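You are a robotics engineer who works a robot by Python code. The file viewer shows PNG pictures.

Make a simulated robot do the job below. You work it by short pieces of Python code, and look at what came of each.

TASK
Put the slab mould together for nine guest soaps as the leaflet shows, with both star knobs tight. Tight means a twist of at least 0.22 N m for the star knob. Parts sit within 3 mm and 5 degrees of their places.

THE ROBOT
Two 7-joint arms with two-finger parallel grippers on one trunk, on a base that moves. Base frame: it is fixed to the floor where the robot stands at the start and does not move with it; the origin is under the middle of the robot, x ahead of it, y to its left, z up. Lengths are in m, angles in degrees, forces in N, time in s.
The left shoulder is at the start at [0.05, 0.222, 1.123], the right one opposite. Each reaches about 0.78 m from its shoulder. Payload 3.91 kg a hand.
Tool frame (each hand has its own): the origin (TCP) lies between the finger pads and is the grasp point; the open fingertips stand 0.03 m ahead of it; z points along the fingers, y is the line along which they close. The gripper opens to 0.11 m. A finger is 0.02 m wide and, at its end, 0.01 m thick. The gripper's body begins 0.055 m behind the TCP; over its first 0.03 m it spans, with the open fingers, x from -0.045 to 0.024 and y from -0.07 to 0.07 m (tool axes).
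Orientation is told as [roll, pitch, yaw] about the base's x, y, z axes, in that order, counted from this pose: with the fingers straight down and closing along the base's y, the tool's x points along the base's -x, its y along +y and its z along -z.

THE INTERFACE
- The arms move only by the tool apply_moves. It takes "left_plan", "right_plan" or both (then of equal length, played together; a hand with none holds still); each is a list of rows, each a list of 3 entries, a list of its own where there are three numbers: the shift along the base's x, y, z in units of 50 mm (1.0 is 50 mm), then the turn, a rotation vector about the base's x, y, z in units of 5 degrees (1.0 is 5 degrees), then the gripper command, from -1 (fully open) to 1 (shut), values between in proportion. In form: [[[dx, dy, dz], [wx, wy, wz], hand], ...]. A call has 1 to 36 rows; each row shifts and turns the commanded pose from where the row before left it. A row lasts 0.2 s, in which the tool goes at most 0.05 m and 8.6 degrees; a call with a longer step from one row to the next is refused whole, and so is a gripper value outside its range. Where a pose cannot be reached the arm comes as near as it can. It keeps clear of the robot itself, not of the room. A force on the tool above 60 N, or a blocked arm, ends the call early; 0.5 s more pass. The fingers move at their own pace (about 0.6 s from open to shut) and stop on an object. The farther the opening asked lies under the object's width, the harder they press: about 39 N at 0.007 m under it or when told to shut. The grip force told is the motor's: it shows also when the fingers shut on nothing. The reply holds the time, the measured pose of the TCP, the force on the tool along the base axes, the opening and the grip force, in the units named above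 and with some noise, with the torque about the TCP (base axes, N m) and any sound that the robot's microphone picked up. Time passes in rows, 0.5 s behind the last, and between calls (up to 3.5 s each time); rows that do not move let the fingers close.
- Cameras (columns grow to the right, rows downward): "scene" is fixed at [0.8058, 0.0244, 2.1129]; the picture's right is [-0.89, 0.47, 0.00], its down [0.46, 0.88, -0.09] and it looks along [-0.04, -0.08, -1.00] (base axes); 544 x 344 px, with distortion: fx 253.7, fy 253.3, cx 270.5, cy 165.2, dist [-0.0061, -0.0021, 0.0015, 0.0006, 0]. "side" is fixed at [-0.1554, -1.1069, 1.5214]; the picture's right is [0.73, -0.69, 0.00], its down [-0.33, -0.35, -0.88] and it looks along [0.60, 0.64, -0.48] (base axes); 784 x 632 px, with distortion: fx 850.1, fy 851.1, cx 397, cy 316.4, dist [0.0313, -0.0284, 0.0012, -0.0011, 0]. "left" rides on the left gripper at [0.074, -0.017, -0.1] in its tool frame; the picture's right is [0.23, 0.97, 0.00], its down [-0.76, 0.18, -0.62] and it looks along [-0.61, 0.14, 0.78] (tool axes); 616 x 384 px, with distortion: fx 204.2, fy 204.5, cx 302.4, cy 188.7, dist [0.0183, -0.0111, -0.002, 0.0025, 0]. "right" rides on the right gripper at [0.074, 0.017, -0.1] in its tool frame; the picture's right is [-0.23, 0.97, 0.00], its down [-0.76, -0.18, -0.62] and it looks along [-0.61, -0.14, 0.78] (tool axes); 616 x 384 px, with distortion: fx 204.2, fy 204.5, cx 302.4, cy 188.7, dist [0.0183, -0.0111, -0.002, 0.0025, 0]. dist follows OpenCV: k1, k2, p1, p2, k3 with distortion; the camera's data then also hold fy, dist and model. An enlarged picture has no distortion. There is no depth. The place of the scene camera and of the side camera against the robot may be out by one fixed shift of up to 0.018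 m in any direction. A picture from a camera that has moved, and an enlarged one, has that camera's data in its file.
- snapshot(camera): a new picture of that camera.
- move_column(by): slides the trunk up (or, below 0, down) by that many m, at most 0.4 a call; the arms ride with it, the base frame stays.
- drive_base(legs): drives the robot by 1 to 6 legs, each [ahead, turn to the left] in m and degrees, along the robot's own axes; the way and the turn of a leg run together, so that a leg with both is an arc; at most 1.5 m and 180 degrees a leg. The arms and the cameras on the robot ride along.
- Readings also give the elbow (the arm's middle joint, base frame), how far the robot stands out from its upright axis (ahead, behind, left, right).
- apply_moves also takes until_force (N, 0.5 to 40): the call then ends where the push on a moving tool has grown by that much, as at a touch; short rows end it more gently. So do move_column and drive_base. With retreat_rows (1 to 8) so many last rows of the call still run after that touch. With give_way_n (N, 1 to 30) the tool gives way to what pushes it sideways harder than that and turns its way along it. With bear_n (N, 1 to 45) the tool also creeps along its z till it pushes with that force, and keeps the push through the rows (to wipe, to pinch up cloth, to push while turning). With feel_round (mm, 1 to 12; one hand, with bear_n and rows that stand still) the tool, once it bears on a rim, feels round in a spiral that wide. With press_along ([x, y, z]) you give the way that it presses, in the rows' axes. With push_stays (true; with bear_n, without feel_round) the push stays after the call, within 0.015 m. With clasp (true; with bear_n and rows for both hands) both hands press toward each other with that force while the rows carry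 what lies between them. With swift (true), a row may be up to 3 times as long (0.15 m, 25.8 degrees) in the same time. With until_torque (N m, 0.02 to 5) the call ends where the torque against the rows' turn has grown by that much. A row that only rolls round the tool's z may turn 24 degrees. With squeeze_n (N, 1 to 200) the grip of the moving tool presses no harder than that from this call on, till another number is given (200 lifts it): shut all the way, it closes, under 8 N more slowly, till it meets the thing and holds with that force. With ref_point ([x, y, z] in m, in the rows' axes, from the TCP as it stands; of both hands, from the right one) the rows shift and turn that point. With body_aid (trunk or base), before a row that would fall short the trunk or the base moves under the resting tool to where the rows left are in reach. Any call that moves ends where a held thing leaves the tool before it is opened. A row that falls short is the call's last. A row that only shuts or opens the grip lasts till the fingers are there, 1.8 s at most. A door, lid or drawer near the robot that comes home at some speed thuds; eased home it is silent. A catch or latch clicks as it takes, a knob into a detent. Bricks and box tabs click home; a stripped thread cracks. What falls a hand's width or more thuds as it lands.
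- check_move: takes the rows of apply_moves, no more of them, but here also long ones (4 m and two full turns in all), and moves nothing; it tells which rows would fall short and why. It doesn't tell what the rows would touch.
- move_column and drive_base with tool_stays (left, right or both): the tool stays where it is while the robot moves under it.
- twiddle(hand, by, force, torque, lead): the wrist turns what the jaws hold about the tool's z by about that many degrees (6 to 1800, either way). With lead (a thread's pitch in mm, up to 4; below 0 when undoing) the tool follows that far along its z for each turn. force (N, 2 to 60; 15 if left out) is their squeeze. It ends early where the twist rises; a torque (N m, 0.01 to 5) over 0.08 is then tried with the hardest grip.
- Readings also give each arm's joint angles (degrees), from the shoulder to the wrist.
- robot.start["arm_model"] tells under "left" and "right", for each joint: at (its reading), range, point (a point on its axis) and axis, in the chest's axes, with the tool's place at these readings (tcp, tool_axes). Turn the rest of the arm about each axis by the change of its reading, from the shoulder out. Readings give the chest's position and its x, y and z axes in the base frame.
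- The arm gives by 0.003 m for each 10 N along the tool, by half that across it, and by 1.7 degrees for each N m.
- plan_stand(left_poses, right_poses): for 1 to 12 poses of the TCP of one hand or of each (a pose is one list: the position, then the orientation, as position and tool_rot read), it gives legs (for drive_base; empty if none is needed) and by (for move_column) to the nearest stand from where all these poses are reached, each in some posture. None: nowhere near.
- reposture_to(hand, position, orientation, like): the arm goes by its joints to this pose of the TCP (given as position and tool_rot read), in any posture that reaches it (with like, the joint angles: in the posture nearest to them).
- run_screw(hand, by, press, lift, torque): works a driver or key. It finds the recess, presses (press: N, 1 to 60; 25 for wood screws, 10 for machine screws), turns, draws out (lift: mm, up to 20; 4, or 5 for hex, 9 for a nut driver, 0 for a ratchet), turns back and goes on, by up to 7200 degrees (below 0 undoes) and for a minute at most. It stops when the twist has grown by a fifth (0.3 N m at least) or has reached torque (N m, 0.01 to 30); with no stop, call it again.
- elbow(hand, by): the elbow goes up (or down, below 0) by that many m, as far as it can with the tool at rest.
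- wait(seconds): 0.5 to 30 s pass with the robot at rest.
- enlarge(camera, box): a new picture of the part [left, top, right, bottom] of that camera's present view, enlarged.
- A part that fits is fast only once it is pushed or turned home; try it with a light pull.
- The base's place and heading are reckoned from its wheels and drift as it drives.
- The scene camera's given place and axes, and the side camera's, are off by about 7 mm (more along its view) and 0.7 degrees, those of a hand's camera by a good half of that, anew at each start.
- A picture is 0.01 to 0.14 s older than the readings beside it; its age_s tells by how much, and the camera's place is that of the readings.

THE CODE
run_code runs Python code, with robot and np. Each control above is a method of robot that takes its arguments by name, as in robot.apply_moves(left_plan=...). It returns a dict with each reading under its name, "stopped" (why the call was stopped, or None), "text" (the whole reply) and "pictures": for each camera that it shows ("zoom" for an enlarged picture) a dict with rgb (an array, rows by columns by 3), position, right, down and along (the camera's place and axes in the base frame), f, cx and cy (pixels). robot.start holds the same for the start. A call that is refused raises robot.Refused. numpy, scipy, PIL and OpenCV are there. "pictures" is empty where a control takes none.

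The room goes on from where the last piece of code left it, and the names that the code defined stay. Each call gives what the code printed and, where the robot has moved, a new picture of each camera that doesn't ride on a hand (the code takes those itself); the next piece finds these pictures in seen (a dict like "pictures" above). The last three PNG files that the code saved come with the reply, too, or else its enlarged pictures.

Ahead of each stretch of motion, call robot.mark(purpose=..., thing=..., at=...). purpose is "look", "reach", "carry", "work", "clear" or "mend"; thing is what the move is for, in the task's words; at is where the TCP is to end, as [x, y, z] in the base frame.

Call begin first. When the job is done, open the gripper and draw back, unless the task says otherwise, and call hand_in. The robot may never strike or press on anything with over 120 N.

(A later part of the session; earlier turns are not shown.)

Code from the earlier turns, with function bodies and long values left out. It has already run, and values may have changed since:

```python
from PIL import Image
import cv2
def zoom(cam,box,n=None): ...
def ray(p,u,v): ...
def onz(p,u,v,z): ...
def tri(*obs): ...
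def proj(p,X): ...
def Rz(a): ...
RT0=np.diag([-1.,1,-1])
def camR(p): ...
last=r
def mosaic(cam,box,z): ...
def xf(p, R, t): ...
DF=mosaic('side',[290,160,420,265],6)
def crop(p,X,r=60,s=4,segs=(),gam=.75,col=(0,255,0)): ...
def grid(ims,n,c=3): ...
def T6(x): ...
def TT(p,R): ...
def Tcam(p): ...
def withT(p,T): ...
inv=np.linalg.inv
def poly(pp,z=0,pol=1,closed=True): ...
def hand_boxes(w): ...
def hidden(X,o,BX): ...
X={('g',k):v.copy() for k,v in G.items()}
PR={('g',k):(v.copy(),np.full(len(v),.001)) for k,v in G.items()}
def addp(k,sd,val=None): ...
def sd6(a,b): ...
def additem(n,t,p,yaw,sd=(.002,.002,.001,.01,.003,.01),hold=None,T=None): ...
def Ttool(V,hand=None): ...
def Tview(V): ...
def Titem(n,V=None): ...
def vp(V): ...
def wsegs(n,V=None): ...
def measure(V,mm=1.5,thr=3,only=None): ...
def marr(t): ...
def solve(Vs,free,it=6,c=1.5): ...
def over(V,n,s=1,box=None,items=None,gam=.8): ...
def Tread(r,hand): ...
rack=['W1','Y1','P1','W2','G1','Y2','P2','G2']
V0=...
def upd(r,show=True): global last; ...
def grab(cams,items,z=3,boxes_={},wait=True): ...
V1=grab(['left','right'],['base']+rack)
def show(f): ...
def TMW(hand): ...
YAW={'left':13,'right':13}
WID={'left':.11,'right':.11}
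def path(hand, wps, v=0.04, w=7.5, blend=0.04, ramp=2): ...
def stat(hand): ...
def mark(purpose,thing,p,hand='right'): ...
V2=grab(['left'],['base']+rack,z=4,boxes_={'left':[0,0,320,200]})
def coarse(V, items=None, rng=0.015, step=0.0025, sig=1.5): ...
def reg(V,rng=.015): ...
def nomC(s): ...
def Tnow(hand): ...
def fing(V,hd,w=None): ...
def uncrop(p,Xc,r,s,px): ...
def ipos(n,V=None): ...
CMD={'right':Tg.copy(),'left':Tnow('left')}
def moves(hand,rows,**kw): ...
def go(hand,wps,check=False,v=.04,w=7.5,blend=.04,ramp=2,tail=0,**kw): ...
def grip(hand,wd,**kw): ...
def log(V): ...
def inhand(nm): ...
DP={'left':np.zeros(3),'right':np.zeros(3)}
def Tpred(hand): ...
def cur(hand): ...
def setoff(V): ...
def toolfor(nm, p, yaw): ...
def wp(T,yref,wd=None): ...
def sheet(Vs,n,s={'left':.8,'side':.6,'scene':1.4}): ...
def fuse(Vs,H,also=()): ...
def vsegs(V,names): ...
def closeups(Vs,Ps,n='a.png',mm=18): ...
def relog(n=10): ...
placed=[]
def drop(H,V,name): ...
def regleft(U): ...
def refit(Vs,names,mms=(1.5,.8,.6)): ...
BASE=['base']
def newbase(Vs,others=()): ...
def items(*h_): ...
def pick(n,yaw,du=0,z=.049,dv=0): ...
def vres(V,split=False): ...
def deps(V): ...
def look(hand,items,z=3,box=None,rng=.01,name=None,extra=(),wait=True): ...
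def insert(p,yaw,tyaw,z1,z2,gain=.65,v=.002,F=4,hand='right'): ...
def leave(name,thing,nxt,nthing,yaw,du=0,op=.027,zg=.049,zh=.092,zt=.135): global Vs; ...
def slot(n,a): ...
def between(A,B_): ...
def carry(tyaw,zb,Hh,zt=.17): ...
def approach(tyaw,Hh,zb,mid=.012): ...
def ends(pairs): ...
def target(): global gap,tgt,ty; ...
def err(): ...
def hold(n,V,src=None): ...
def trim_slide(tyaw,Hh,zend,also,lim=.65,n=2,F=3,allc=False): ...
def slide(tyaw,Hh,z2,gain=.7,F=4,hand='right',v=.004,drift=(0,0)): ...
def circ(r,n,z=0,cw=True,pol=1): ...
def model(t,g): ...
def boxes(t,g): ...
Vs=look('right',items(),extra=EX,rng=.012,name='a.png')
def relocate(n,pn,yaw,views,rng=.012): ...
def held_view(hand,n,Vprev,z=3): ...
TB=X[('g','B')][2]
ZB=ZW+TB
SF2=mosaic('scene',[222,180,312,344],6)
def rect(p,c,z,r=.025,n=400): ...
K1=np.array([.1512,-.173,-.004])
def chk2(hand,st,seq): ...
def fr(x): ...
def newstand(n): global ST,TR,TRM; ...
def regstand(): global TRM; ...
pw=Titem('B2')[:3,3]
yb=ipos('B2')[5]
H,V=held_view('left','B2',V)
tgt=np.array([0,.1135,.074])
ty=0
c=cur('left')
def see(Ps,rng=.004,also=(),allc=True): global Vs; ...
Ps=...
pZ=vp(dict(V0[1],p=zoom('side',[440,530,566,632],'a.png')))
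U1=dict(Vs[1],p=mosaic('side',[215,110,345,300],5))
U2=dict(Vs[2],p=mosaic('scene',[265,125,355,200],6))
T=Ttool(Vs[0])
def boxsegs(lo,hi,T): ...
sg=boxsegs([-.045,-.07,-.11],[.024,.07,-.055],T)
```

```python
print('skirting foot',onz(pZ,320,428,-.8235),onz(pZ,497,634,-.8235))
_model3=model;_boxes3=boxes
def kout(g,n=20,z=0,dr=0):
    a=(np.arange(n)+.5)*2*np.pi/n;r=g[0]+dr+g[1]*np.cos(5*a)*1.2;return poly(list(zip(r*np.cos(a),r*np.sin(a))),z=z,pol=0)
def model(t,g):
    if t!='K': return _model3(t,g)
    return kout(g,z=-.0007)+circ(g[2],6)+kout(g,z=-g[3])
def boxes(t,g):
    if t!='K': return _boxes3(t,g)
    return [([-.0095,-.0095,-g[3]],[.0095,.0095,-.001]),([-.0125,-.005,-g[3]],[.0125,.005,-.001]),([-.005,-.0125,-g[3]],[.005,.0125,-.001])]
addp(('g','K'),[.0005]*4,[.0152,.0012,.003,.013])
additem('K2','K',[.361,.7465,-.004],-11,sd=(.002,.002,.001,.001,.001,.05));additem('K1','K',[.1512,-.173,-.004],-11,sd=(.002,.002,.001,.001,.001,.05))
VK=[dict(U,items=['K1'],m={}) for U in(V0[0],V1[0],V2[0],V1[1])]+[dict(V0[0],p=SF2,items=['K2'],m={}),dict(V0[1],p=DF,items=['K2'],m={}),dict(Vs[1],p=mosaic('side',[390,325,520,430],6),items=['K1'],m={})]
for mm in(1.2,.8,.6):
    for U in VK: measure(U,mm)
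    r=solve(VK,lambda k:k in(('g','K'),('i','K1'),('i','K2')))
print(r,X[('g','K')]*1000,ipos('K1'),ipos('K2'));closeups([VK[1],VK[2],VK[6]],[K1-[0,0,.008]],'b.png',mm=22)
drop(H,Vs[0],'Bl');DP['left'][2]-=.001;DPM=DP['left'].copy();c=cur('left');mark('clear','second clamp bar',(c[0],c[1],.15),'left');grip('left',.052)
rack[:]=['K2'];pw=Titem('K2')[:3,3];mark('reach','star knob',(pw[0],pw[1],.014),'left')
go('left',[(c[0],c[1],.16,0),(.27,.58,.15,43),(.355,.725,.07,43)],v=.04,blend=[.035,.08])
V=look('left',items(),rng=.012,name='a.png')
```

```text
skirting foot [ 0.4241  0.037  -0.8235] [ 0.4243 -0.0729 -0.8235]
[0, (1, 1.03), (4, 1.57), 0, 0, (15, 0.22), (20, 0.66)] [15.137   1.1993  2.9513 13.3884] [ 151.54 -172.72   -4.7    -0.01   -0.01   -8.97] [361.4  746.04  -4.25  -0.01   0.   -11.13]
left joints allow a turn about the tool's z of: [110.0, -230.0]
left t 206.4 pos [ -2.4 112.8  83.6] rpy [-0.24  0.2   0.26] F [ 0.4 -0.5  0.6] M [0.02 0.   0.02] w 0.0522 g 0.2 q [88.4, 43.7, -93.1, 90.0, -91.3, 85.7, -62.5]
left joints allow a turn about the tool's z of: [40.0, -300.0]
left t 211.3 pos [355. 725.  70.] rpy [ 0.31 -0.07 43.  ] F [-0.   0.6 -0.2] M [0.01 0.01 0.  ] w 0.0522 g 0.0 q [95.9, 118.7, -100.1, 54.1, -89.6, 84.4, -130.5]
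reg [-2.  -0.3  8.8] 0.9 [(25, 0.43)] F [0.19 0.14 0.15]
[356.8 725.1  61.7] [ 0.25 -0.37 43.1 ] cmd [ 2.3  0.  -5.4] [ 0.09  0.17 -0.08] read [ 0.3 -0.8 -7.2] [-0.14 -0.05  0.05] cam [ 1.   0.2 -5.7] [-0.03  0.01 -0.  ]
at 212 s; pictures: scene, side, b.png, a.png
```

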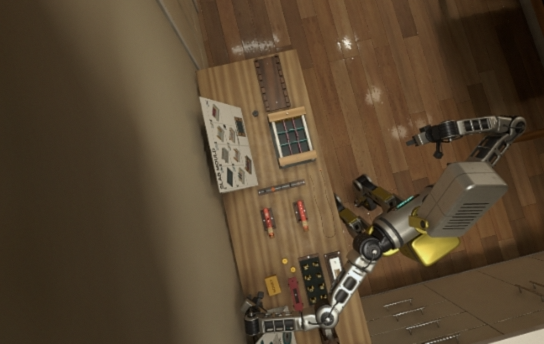

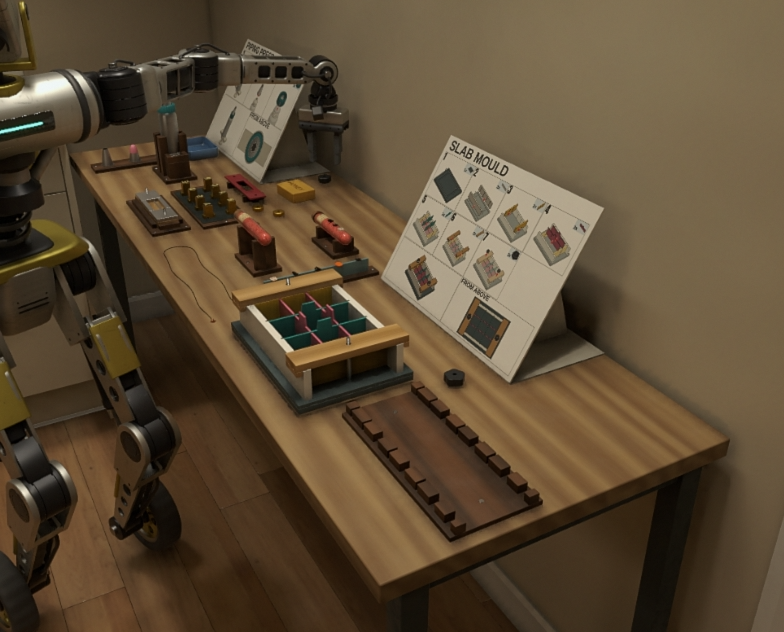

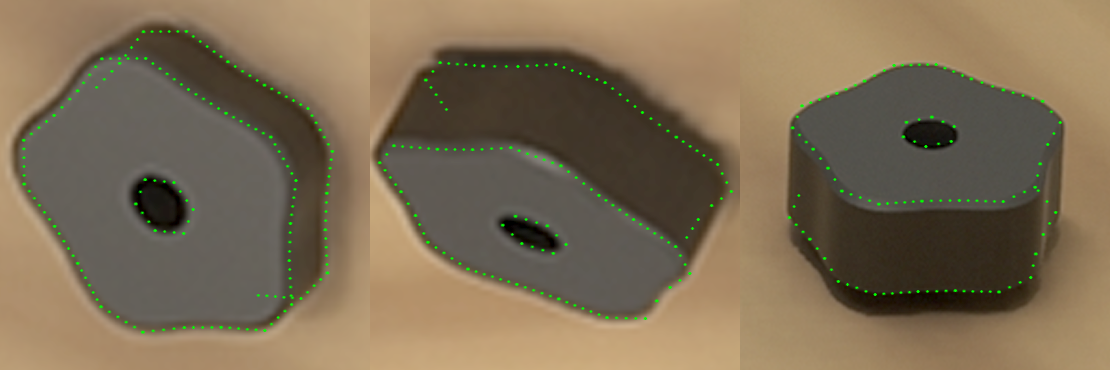

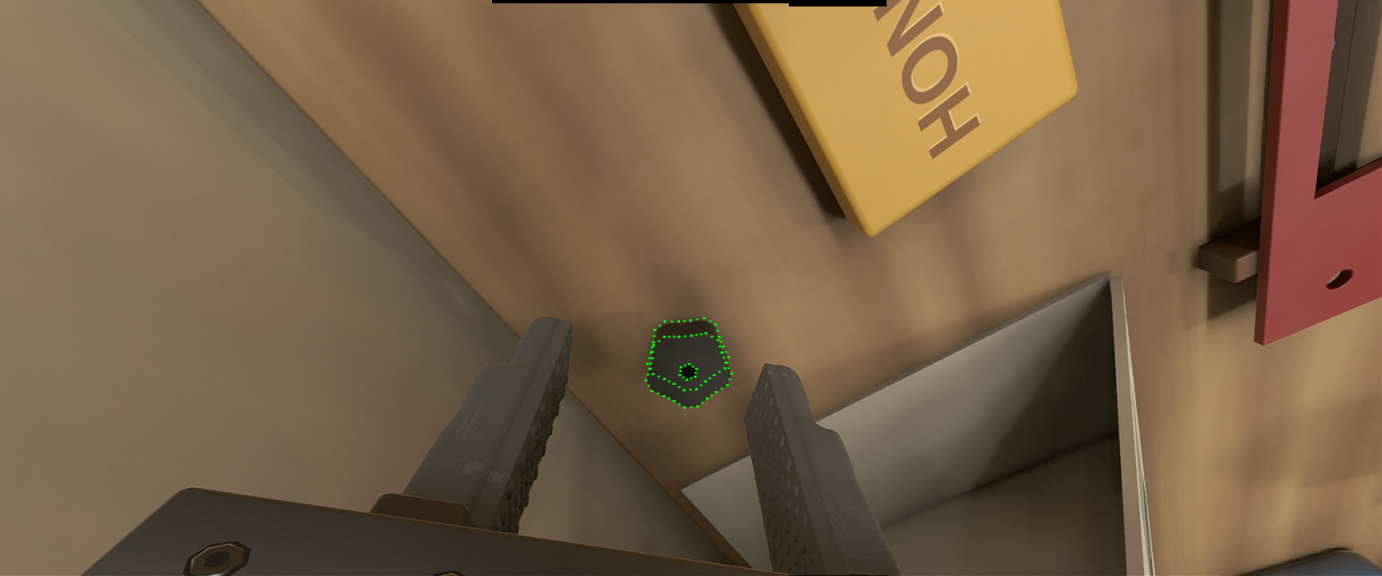

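```python
p=vp(V);A_=np.zeros((3,3));b_=np.zeros(3)
for Pt,uv in(((.2134,.806,-.0148),(1122/.8,278/.8)),(pw,proj(p,pw))):
    o,dd=ray(p,*uv);M_=np.eye(3)-np.outer(dd,dd);A_+=M_;b_+=M_@(np.array(Pt)-o)
dl=np.linalg.solve(A_,b_);print(dl*1000)
X[('e',V['pose'],'left')][:3]+=Ttool(V)[:3,:3].T@dl;setoff(V);relog(1)
U=dict(V,cam='side',p=mosaic('side',[260,50,390,200],6));T=Ttool(V)
Image.fromarray(np.hstack([crop(vp(U),T[:3,3]-[0,0,.035],175,2,fing(U,'left'),gam=.55),crop(vp(V),pw,87.5,4,vsegs(V,['K2']),gam=.55)])).save('a.png')
print((TMW('left')@np.r_[last['left_elbow'],1])[:3])
```

```text
[-2.4202 -4.1926  7.1446]
[354.4 720.9  68.8] [ 0.25 -0.37 43.1 ] cmd [-0.2 -4.2  1.7] [ 0.09  0.17 -0.08] read [-2.1 -5.  -0. ] [-0.14 -0.05  0.05] cam [-1.4 -4.   1.5] [-0.03  0.01 -0.  ]
[0.0686 0.7366 0.287 ]
at 212 s; pictures: a.png
```

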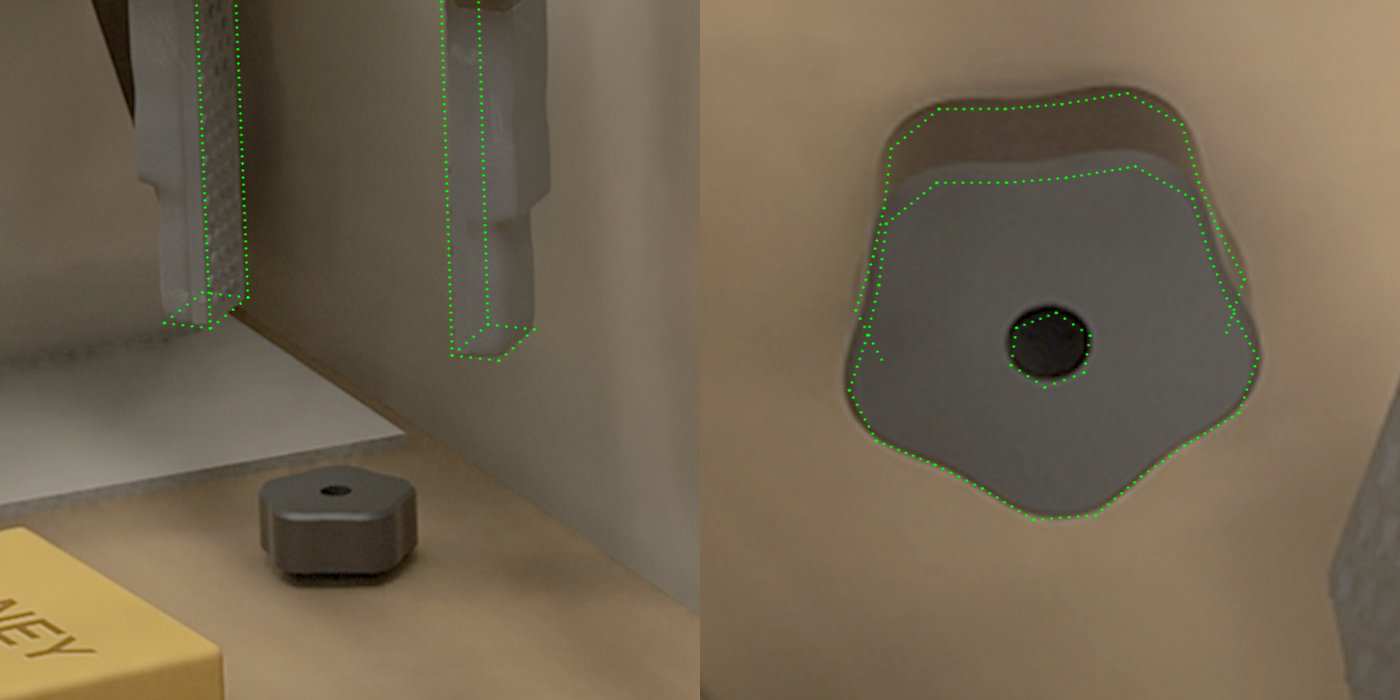

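```python
X[('g','K')][0]=.0156;PR[('g','K')][0][0]=.0156
go('left',[(pw[0],pw[1],.042,43),(pw[0],pw[1],.0135,43)],v=.012,blend=.01)
def hole(V,Pt,mm=7):
    # centre of the dark bore near the projected point
    p=vp(V);c=proj(p,Pt);ppm=p['f']/((np.array(Pt)-p['position'])@p['along'])/1000;r=int(mm*ppm);x0,y0=int(c[0])-r,int(c[1])-r
    g=cv2.GaussianBlur(p['rgb'][y0:y0+2*r,x0:x0+2*r].astype(np.float32).mean(2),(0,0),.8);lo=np.percentile(g,2);m=(g<lo+.55*(np.median(g)-lo)).astype(np.uint8)
    n,lab,stt,cen=cv2.connectedComponentsWithStats(m);i=1+np.argmax(stt[1:,4]*np.exp(-(np.linalg.norm(cen[1:]-r,axis=1)/r*1.5)**2));return cen[i]+[x0,y0]
def quick(cams,bx,items_):
    Vs=grab(cams,items_,z=4,boxes_=bx);V=Vs[0];D_=inv(Ttool(V))@Tpred('left');X[('e',V['pose'],'left')]=np.r_[D_[:3,3],0,0,0];return Vs
def onknob(Vs,pw):
    V=Vs[0];q=onz(vp(V),*hole(V,pw),pw[2]);X[('e',V['pose'],'left')][:3]+=Ttool(V)[:3,:3].T@(pw-q);setoff(V);print('shift',(pw-q)*1000,'hand-knob',(cur('left')[:3]-pw)*1000)
    T=Ttool(V);U=Vs[1];r=45*vp(U)['f']/((pw-vp(U)['position'])@vp(U)['along'])/1000
    Image.fromarray(np.hstack([cv2.resize(crop(vp(U),T[:3,3]-[0,0,.02],r,350/r,fing(U,'left'),gam=.55),(700,700)),crop(vp(V),pw,280,1.25,vsegs(V,[n for n in V['items'] if n[0]=='K']),gam=.55)])).save('a.png')
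Vs=quick(['left','side'],{'left':[220,80,400,240],'side':[260,110,390,215]},['K2']);onknob(Vs,pw)
```

```text
left joints allow a turn about the tool's z of: [30.0, -310.0]
left t 213.6 pos [361.4 746.   13.5] rpy [ 0.  0. 43.] F [-0.6  0.7 -0.3] M [0.   0.03 0.05] w 0.0522 g 0.1 q [108.0, 115.7, -115.0, 41.1, -88.3, 78.6, -139.2]
shift [-0.2399  0.3845 -0.    ] hand-knob [-0.2399  0.3845 17.747 ]
at 214 s; pictures: scene, side, a.png
```

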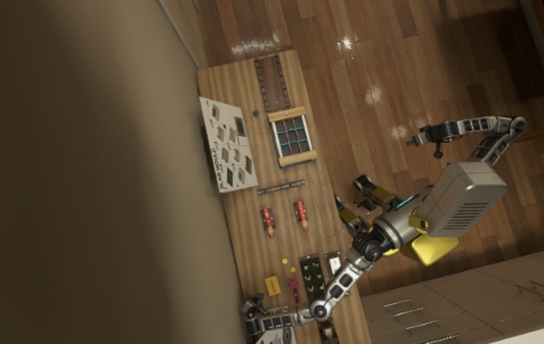

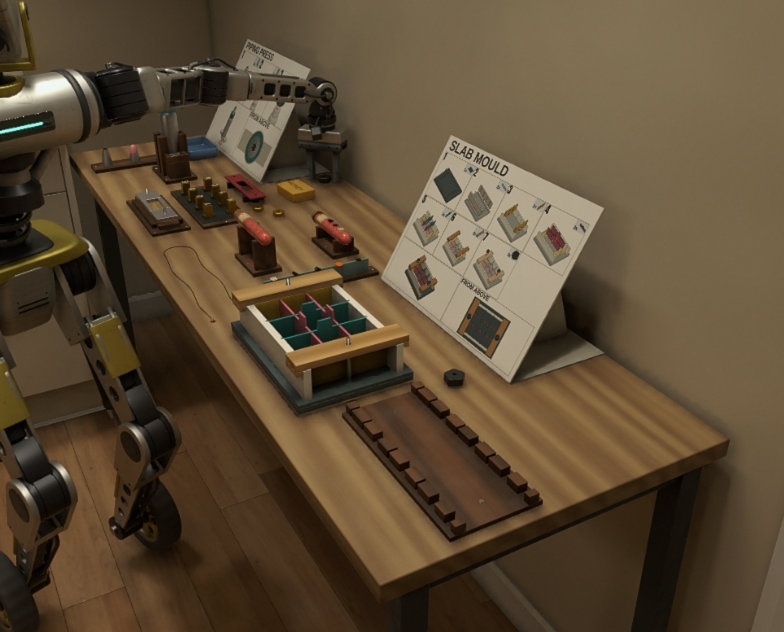

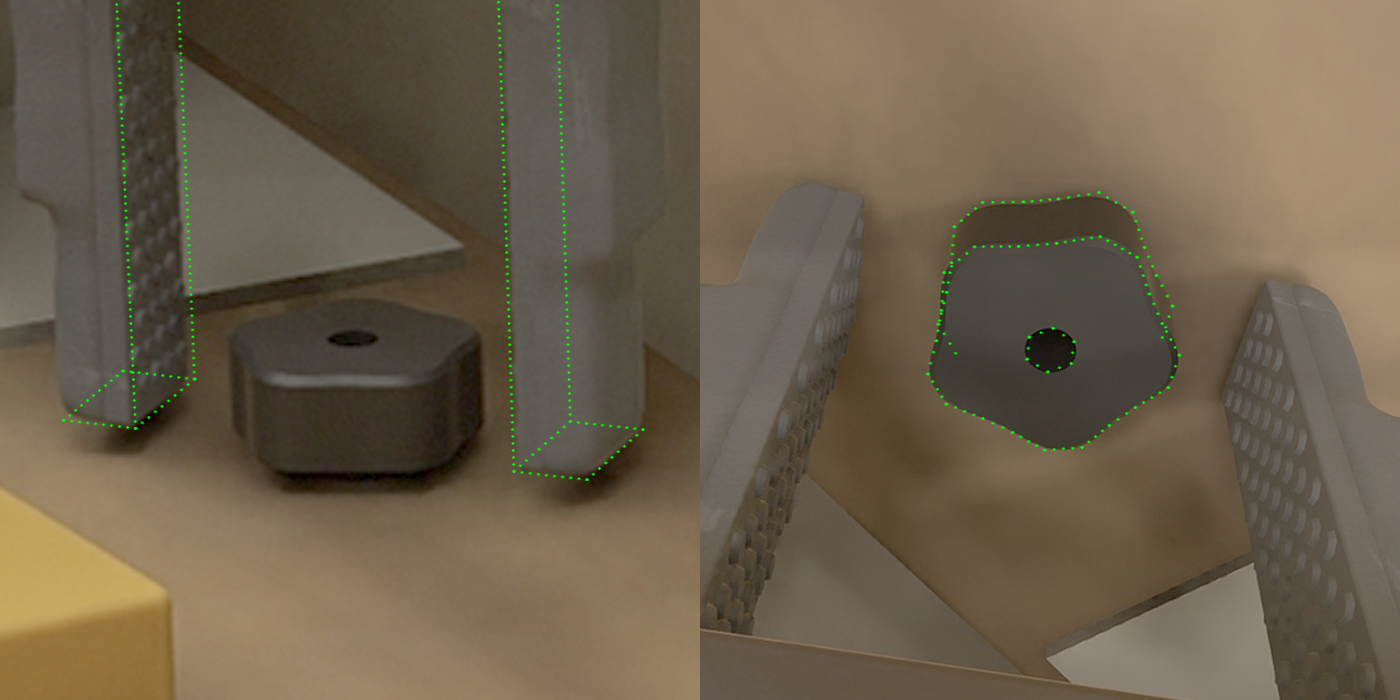

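```python
grip('left',0)
Vs=quick(['left','side'],{'left':[220,80,400,240],'side':[260,110,390,215]},[])
def holdknob(n,Vs):
    V=Vs[0];pw=Titem(n)[:3,3];q=onz(vp(V),*hole(V,pw),pw[2]);T=Titem(n);T[:3,3]=q;nm=n+'h'
    additem(nm,'K',None,None,sd=[.0005,.0005,.0005,.02,.02,.1],hold='left',T=inv(Ttool(V))@T)
    for U in Vs: U['items']=[nm];U['m']={}
    for mm in(1.2,.8,.6):
        for U in Vs: measure(U,mm)
        r=solve(Vs,lambda k:k==('i',nm))
    print(r,ipos(nm,V),'in tool',inhand(nm));closeups(Vs,[pw-[0,0,.005]],mm=28);return nm
H=holdknob('K2',Vs)
```

```text
left joints allow a turn about the tool's z of: [30.0, -310.0]
left t 214.7 pos [361.2 746.4  13.5] rpy [-0.03  0.22 43.11] F [ 0.  -0.2 -0.1] M [0.01 0.01 0.01] w 0.0325 g 38.6 q [107.9, 115.7, -114.9, 41.1, -88.3, 78.6, -139.2]
[(27, 0.61), (9, 0.62)] [360.92 745.94  -3.69   0.73  -0.25 -11.33] in tool [ -0.44  -0.19 -17.2    0.92  -0.36 -54.44]
at 215 s; pictures: scene, side, a.png
```

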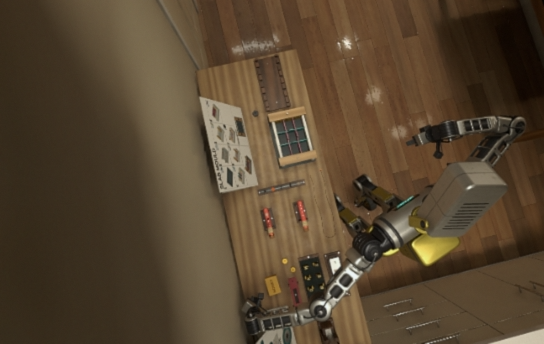

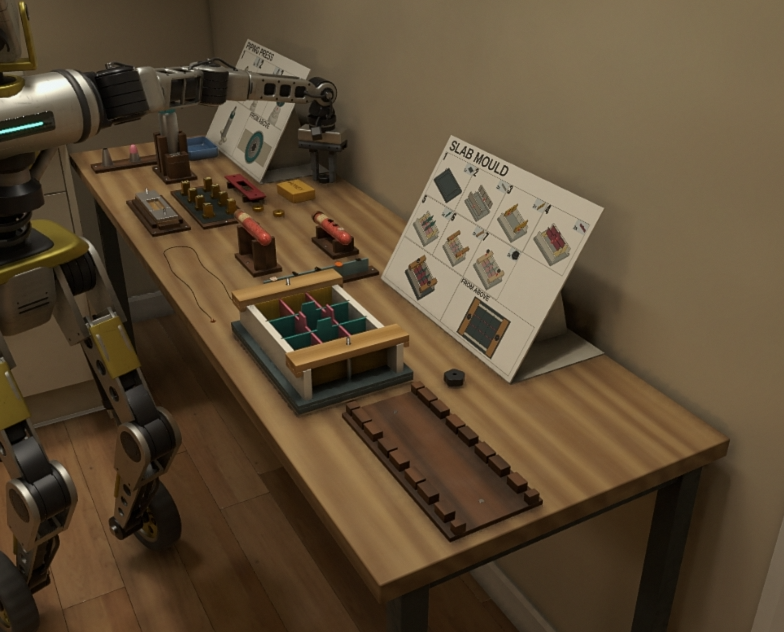

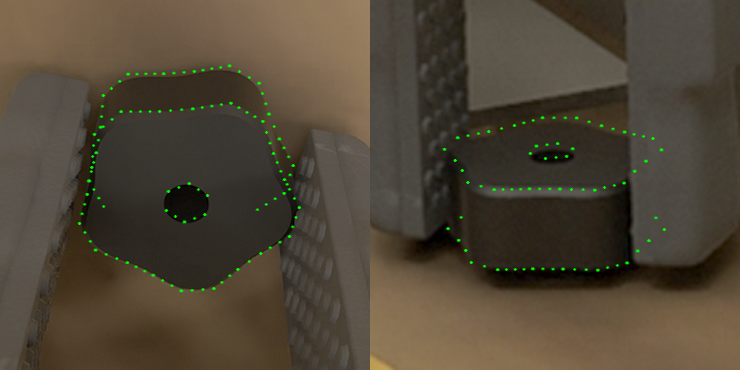

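```python
def setknob(H,p,yaw):
    additem(H,'K',None,None,sd=[.0005,.0005,.0005,.004,.004,.05],hold='left',T=TT([0,0,0],RT0)@TT(p,Rz(yaw)))
setknob(H,[-.0002,-.0002,-.0178],-54.4);KH=.0163
mark('carry','star knob',(0,.1135,.074+KH+.016),'left');c=cur('left');q=np.array([0,.1135,.074+KH+.0178+.009])+DP['left']-DPM
go('left',[(c[0],c[1],.042,43),(.35,.715,.075,43),(.27,.58,.15,43),(q[0],q[1],.15,220),(*q,220)],v=.04,w=8.4,blend=[.01,.02,.06,.02],ramp=1)
Ps=[(0,.1135,.085)]
Vs=look('left',items(H)[:1]+placed+[H],extra=['side','scene'],rng=.008);rack[:]=[];relog(1)
def kpos():
    V=Vs[0];T=Titem(H,V);q=onz(vp(V),*hole(V,T[:3,3]),T[2,3]);b=(T@[0,0,-KH,1])[:3]
    print('knob',ipos(H,V),'seen bore - model',((q-T[:3,3])*1000).round(2),'foot - stud',((b-tgt)*1000).round(2));closeups(Vs,Ps,mm=30);return b-tgt
kpos();over(Vs[0],'b.png',.8)
```

```text
left joints allow a turn about the tool's z of: [320.0, -10.0]
left t 221.4 pos [ -0.8 109.8 115.9] rpy [ -0.29  -0.57 220.  ] F [0.7 0.9 0. ] M [0.01 0.   0.02] w 0.0325 g 38.9 q [87.5, 44.3, -85.4, 90.2, -91.6, 92.5, 156.6]
reg [-0.7 -3.3 -2.7] 0.96 [(136, 0.54)] side base res 0.97; scene base res 0.48; F [-0.02 -0.01 -0.08]
[ -0.4 113.2 118.9] [  -0.04   -0.17 -140.09] cmd [-0.  -0.4  4.7] [-0.02 -0.16 -0.06] read [-2.  -0.2  2.6] [ 0.09 -0.2  -0.04] cam [-0.8  1.8  2.3] [ 0.06 -0.23 -0.04]
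knob [ -0.45 113.47 101.07   0.11  -0.13 165.51] seen bore - model [-0.06 -0.06  0.  ] foot - stud [-0.49 -0.05 10.77]
at 222 s; pictures: scene, side, a.png, b.png
```

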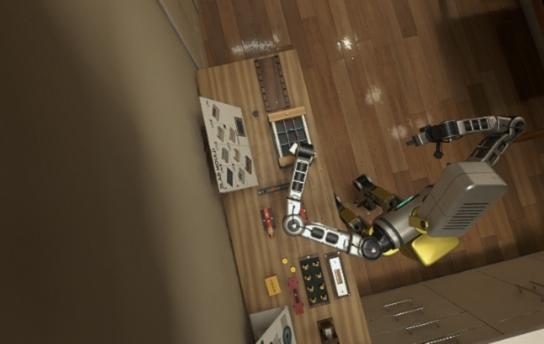

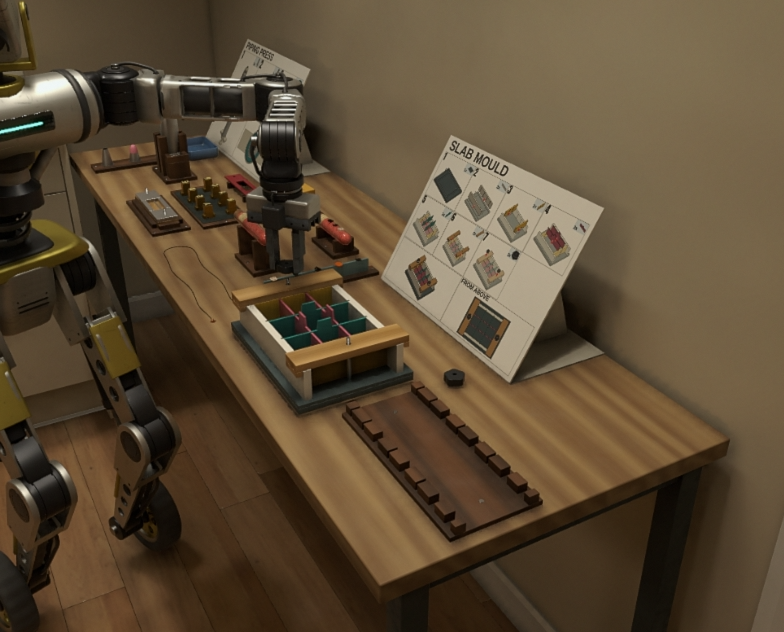

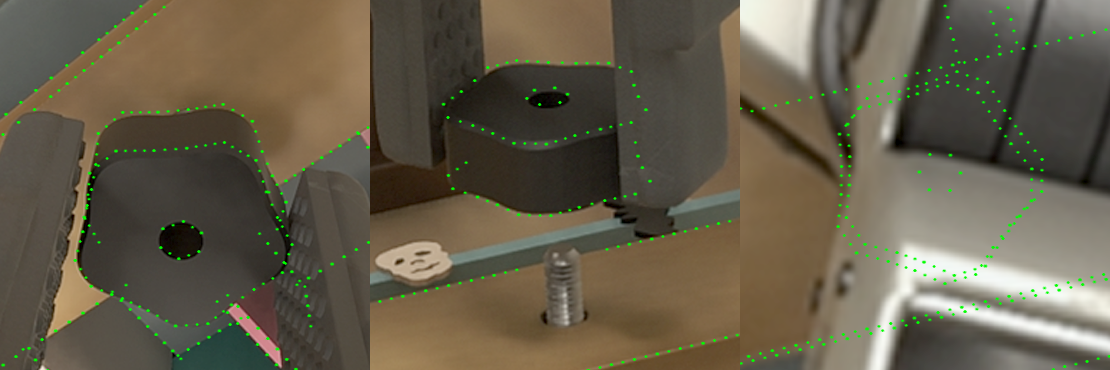

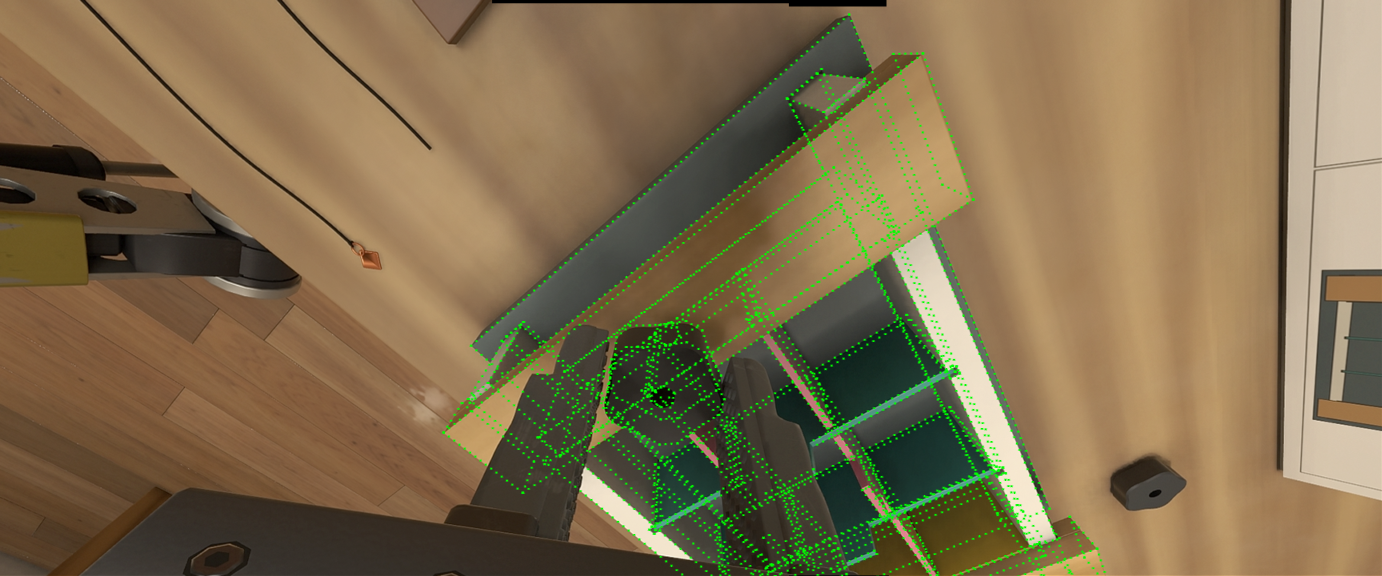

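```python
def kdown(e,depth=.005):
    c=cur('left');g=c[:2]-.7*e[:2]
    return go('left',[(*g,c[2]-e[2]+.003,c[5],None,tuple(c[3:5]*.4)),(*g,c[2]-e[2]-depth,c[5],None,tuple(c[3:5]*.4))],v=.002,ramp=0,blend=.001,until_force=3)
def ksee(rng=.005):
    global Vs
    Vs=look('left',BASE+placed+[H],extra=['side','scene'],rng=rng);relog(1);return kpos()
kdown(kpos());e=ksee()
```

```text
knob [ -0.45 113.47 101.07   0.11  -0.13 165.51] seen bore - model [-0.06 -0.06  0.  ] foot - stud [-0.49 -0.05 10.77]
left joints allow a turn about the tool's z of: [320.0, -10.0]
left t 223.9 pos [ -0.1 113.2 103.1] rpy [ -0.02  -0.07 219.91] F [-0.8  0.8 -0.1] M [ 0.01  0.   -0.01] w 0.0325 g 38.7 q [85.8, 44.5, -86.0, 90.2, -92.8, 90.7, 156.3]
reg [-0.4 -0.4  0.4] 0.96 [(117, 0.63)] side base res 0.97; scene base res 0.51; F [ 0.14 -0.25 -0.22]
[  0.5 113.5 102.4] [  -0.08   -0.14 -140.11] cmd [ 0.5 -0.1  4. ] [-0.02 -0.06 -0.08] read [-0.6  0.3  3.4] [ 0.14 -0.2  -0.06] cam [-0.8  1.   2.6] [ 0.06 -0.2  -0.18]
knob [  0.43 113.76  84.59   0.07  -0.15 165.49] seen bore - model [-0.05 -0.06  0.  ] foot - stud [ 0.38  0.25 -5.71]
at 224 s; pictures: scene, side, a.png
```

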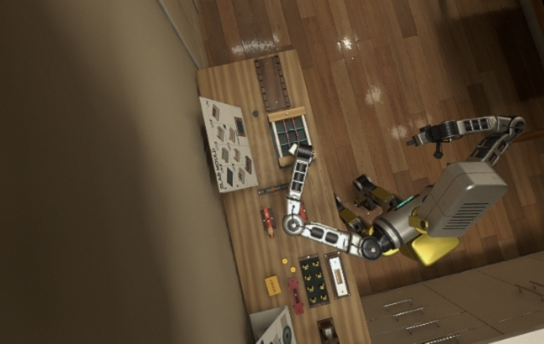

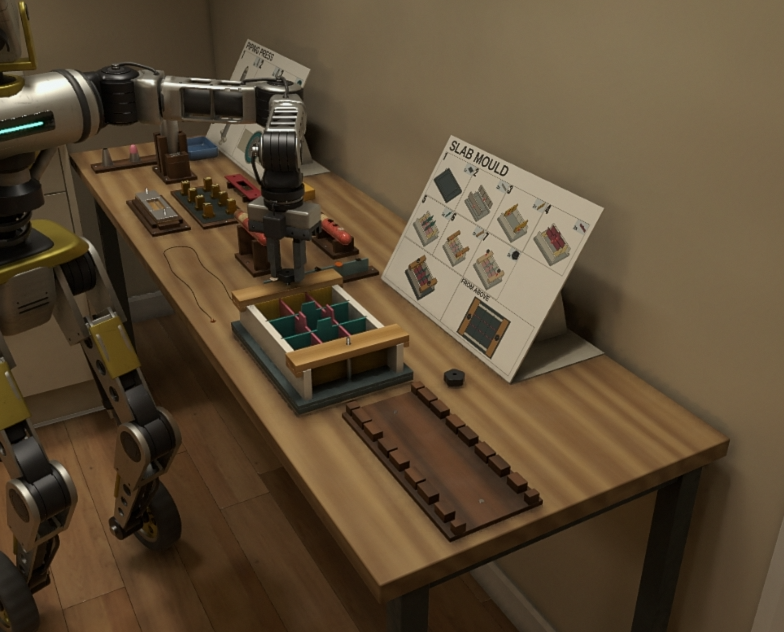

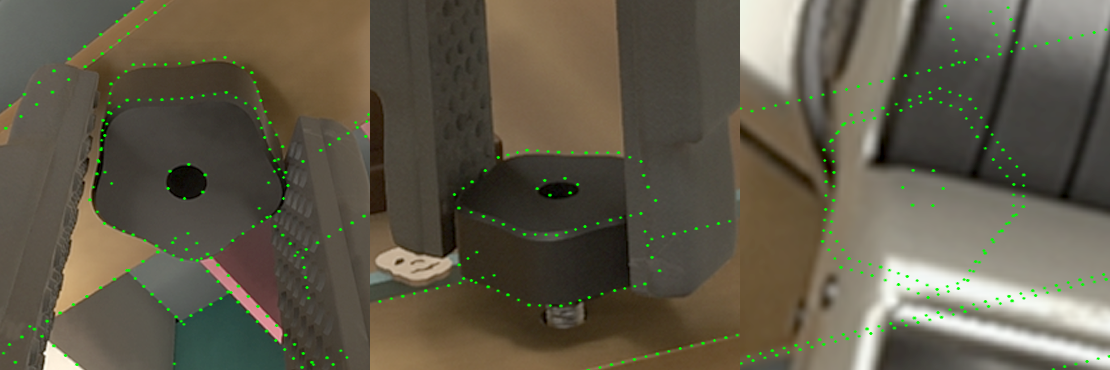

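```python
c=cur('left');go('left',[(c[0]-.0002,c[1]-.0001,c[2]-.007,c[5],None,tuple(c[3:5]))],v=.001,ramp=0,until_force=3);e=ksee()
```

```text
STOPPED: stopped in row 4 (left hand): the force on the tool changed by as much as was asked; the commanded pose now lies on the row's line, as far along as the tool got
left joints allow a turn about the tool's z of: [320.0, -10.0]
stopped in row 4 (left hand): the force on the tool changed by as much as was asked; the commanded pose now lies on the row's line, as far along as the tool got
left t 225.7 pos [  3.1 113.  101.7] rpy [ -0.05  -0.35 219.87] F [-0.7 -0.6 -0.1] M [ 0.02 -0.   -0.03] w 0.0325 g 38.5 q [85.6, 44.4, -86.1, 90.1, -92.9, 90.5, 156.3]
reg [ 2.9 -0.4  1.7] 0.95 [(114, 0.65)] side base res 0.88; scene base res 0.43; F [-0.04  0.01  0.05]
[  0.2 113.3 100.2] [  -0.08   -0.11 -140.1 ] cmd [-2.4  0.2  2.4] [ 0.16 -0.22 -0.05] read [-2.4  0.2  2.4] [ 0.16 -0.22 -0.05] cam [0.4 0.8 2.7] [ 0.09 -0.15 -0.06]
knob [  0.2  113.6   82.36   0.04  -0.13 165.5 ] seen bore - model [-0.08 -0.08  0.  ] foot - stud [ 0.16  0.1  -7.94]
at 226 s; pictures: scene, side, a.png
```

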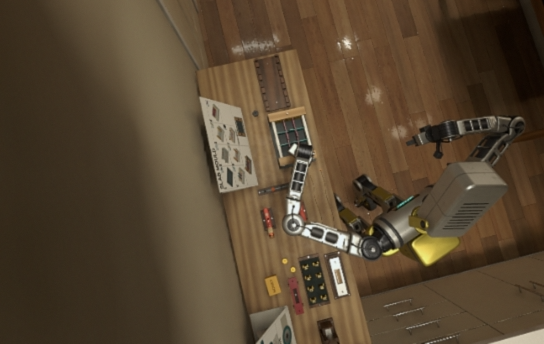

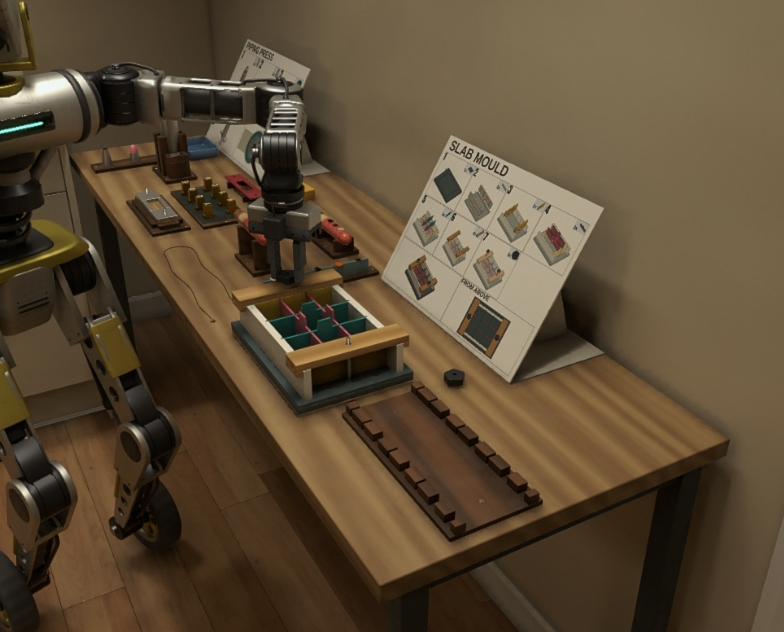

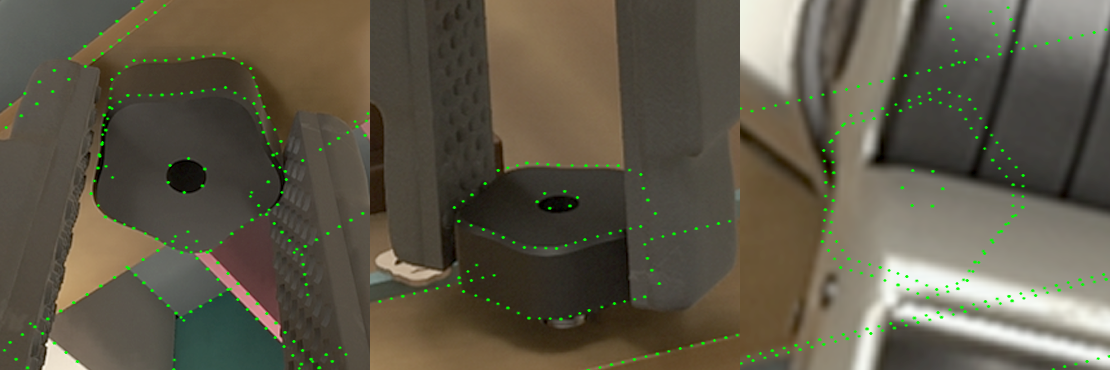

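```python
def roll(deg,step=18,dz=0,hand='left',g=1,**kw):
    n=int(np.ceil(abs(deg)/step));ax=CMD[hand][:3,2];q0=last[hand+'_joint angles'][6]
    r=moves(hand,[[(ax*dz/n/.05).tolist(),(ax*deg/n/5).tolist(),g]]*n,**kw);YAW[hand]+=r[hand+'_joint angles'][6]-q0;stat(hand);return r
mark('work','star knob',(0,.1135,.096),'left')
roll(306,bear_n=4,until_torque=.3);e=ksee(.006)
```

```text
left joints allow a turn about the tool's z of: [20.0, -320.0]
left t 230.1 pos [ -1.  114.2  99.6] rpy [ -0.33   0.49 -86.2 ] F [-1.2  1.5  3.7] M [ 0.03 -0.03  0.03] w 0.0325 g 38.7 q [85.1, 44.2, -85.6, 89.7, -93.0, 90.8, -149.9]
reg [-1.   0.5  0.5] 0.94 [(65, 0.58)] side base res 0.87; scene base res 0.48; F [-1.74  1.1   3.43]
[  0.3 113.4  99. ] [ -0.54   0.32 -86.51] cmd [-1.1 -0.5  1.9] [-0.03 -0.03 -0.36] read [-1.1 -0.5  1.9] [ 0.07  0.08 -0.16] cam [-0.5  1.6  1.6] [ 0.05 -0.04 -0.14]
knob [  -0.13  113.69   81.22   -0.57   -0.25 -140.9 ] seen bore - model [-0.01 -0.23  0.  ] foot - stud [-0.29  0.27 -9.08]
at 231 s; pictures: scene, side, a.png
```

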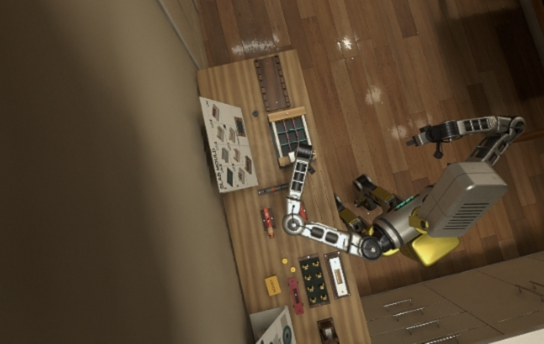

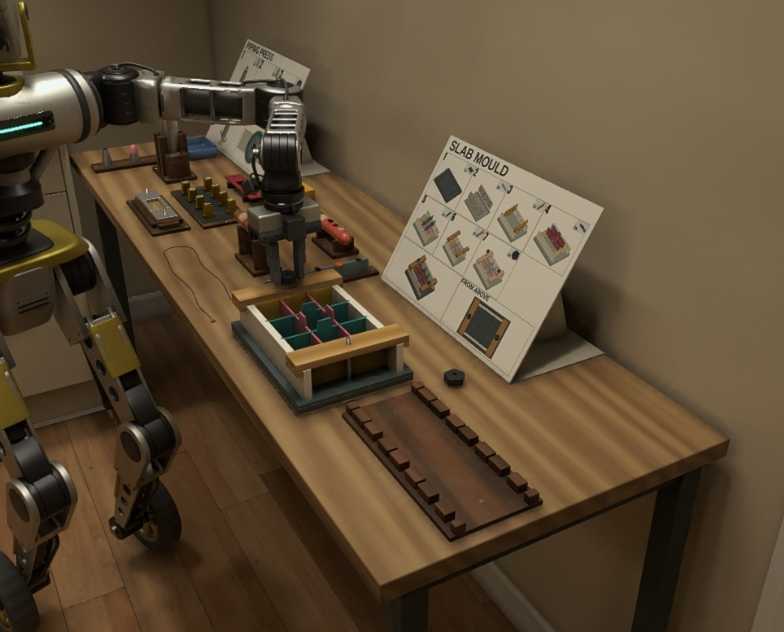

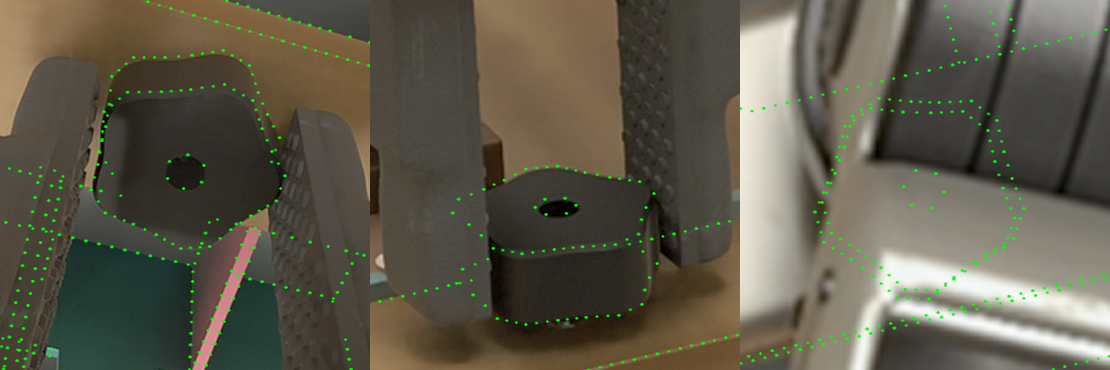

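```python
def twid(by,torque,force=15):
    q0=last['left_joint angles'][6];r=upd(robot.twiddle(hand='left',by=by,force=force,torque=torque,lead=1.0))
    CMD['left']=Tread(r,'left');YAW['left']+=r['left_joint angles'][6]-q0;WID['left']=r['left_gripper_width'];stat('left');return r
twid(1700,.32)
Vs=look('left',BASE+placed,extra=['side','scene'],rng=.006);relog(1);closeups(Vs,[(0,.1135,.072)],mm=30)
```

```text
STOPPED: the twist at the wrist rose to the torque asked for
fingers rolled: 1199.0
strokes: 10
stopped: the twist at the wrist rose to the torque asked for
left t 290.4 pos [ -0.3 112.4  96.5] rpy [ 0.64  0.18 90.89] F [0.7 0.1 0.4] M [ 0.05 -0.01  0.01] w 0.0507 g 0.1 q [71.6, 42.0, -66.3, 90.1, -103.4, 100.3, 26.0]
reg [-0.  -1.  -0.5] 0.92 [(81, 0.76)] side base res 0.76; scene base res 0.56; F [-0.1   0.09 -0.35]
[ -0.2 113.8  96.7] [ 0.39  0.39 91.19] cmd [-1.   0.8  2. ] [-0.23 -0.29 -0.06] read [-1.1  0.8  2.1] [-0.23 -0.29 -0.16] cam [0.6 1.2 3.3] [-0.26 -0.14 -0.24]
at 291 s; pictures: scene, side, a.png
```

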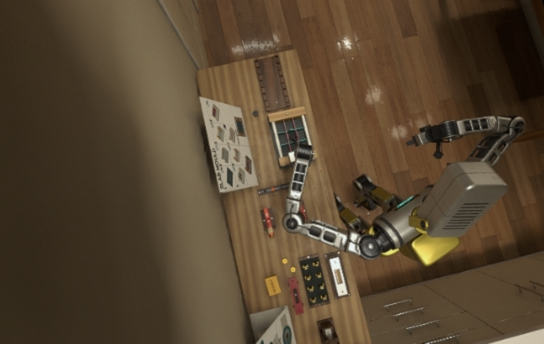

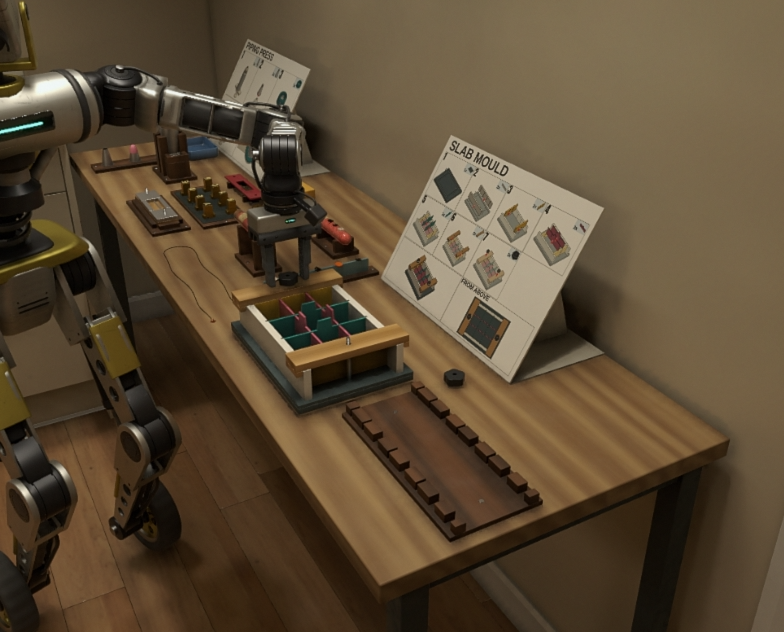

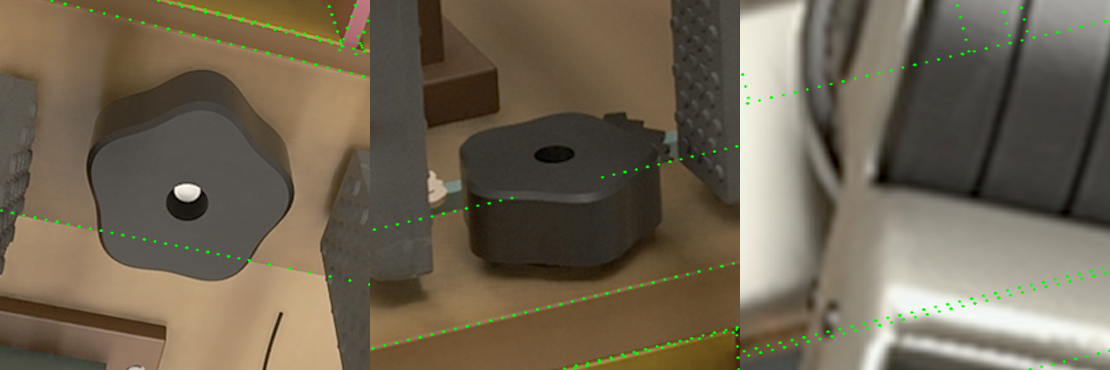

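```python
def ktop(Vs,v):
    Pt=np.array([0,v,.078]);Xk,res=tri(*[(vp(U),*hole(U,Pt,6)) for U in Vs[1:2]]*1+[(vp(Vs[0]),*proj(vp(Vs[0]),Pt))]);o,dd=ray(vp(Vs[1]),*hole(Vs[1],Pt,6));t=((Pt-o)[:2]@dd[:2])/(dd[:2]@dd[:2]);print('knob top on the stud axis',(o+t*dd)*1000);return (o+t*dd)[2]
assert abs(ktop(Vs,.1135)-.078)<.001
c=cur('left');mark('clear','star knob',(c[0],c[1],.17),'left');go('left',[(c[0],c[1],.17,c[5])],v=.03)
mark('reach','second star knob',(.1515,-.1727,.0135),'left')
upd(robot.drive_base(legs=[[0,-19],[.25,0]]));newstand(3);rack[:]=['K1'];V=regstand()
```

```text
knob top on the stud axis [  0.1099 113.457   77.5402]
left joints allow a turn about the tool's z of: [200.0, -140.0]
left t 292.4 pos [ -0.2 113.8 170. ] rpy [-0.    0.   91.19] F [-0.   0.8  0.6] M [-0.03 -0.01 -0.  ] w 0.0507 g 0.1 q [86.3, 42.5, -73.7, 88.6, -92.7, 103.5, 27.5]
robot in M [-0.3691  0.2541 -0.8233] -89.45084717076902
(np.float64(0.8468105603291093), 0, array([ 0.002, -0.003, -0.001]))
[(45, 0.49)] [-5.249  -7.6473  4.9559  1.5925  1.113   0.2862] [-0.0019  0.0022 -0.0686 -0.5623  0.5936  0.0025]
left t 295.6 pos [-143.8 -234.3  168.5] rpy [ 0.49 -0.12 72.47] F [-0.2 -0.2 -0. ] M [ 0.04 -0.    0.01] w 0.0507 g 0.1 q [86.2, 42.5, -73.7, 88.7, -92.7, 103.6, 27.6]
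robot in M [-0.372   0.2569 -0.8219] [ -0.063    0.0918 -89.4855]
at 296 s; pictures: scene, side, a.png
```

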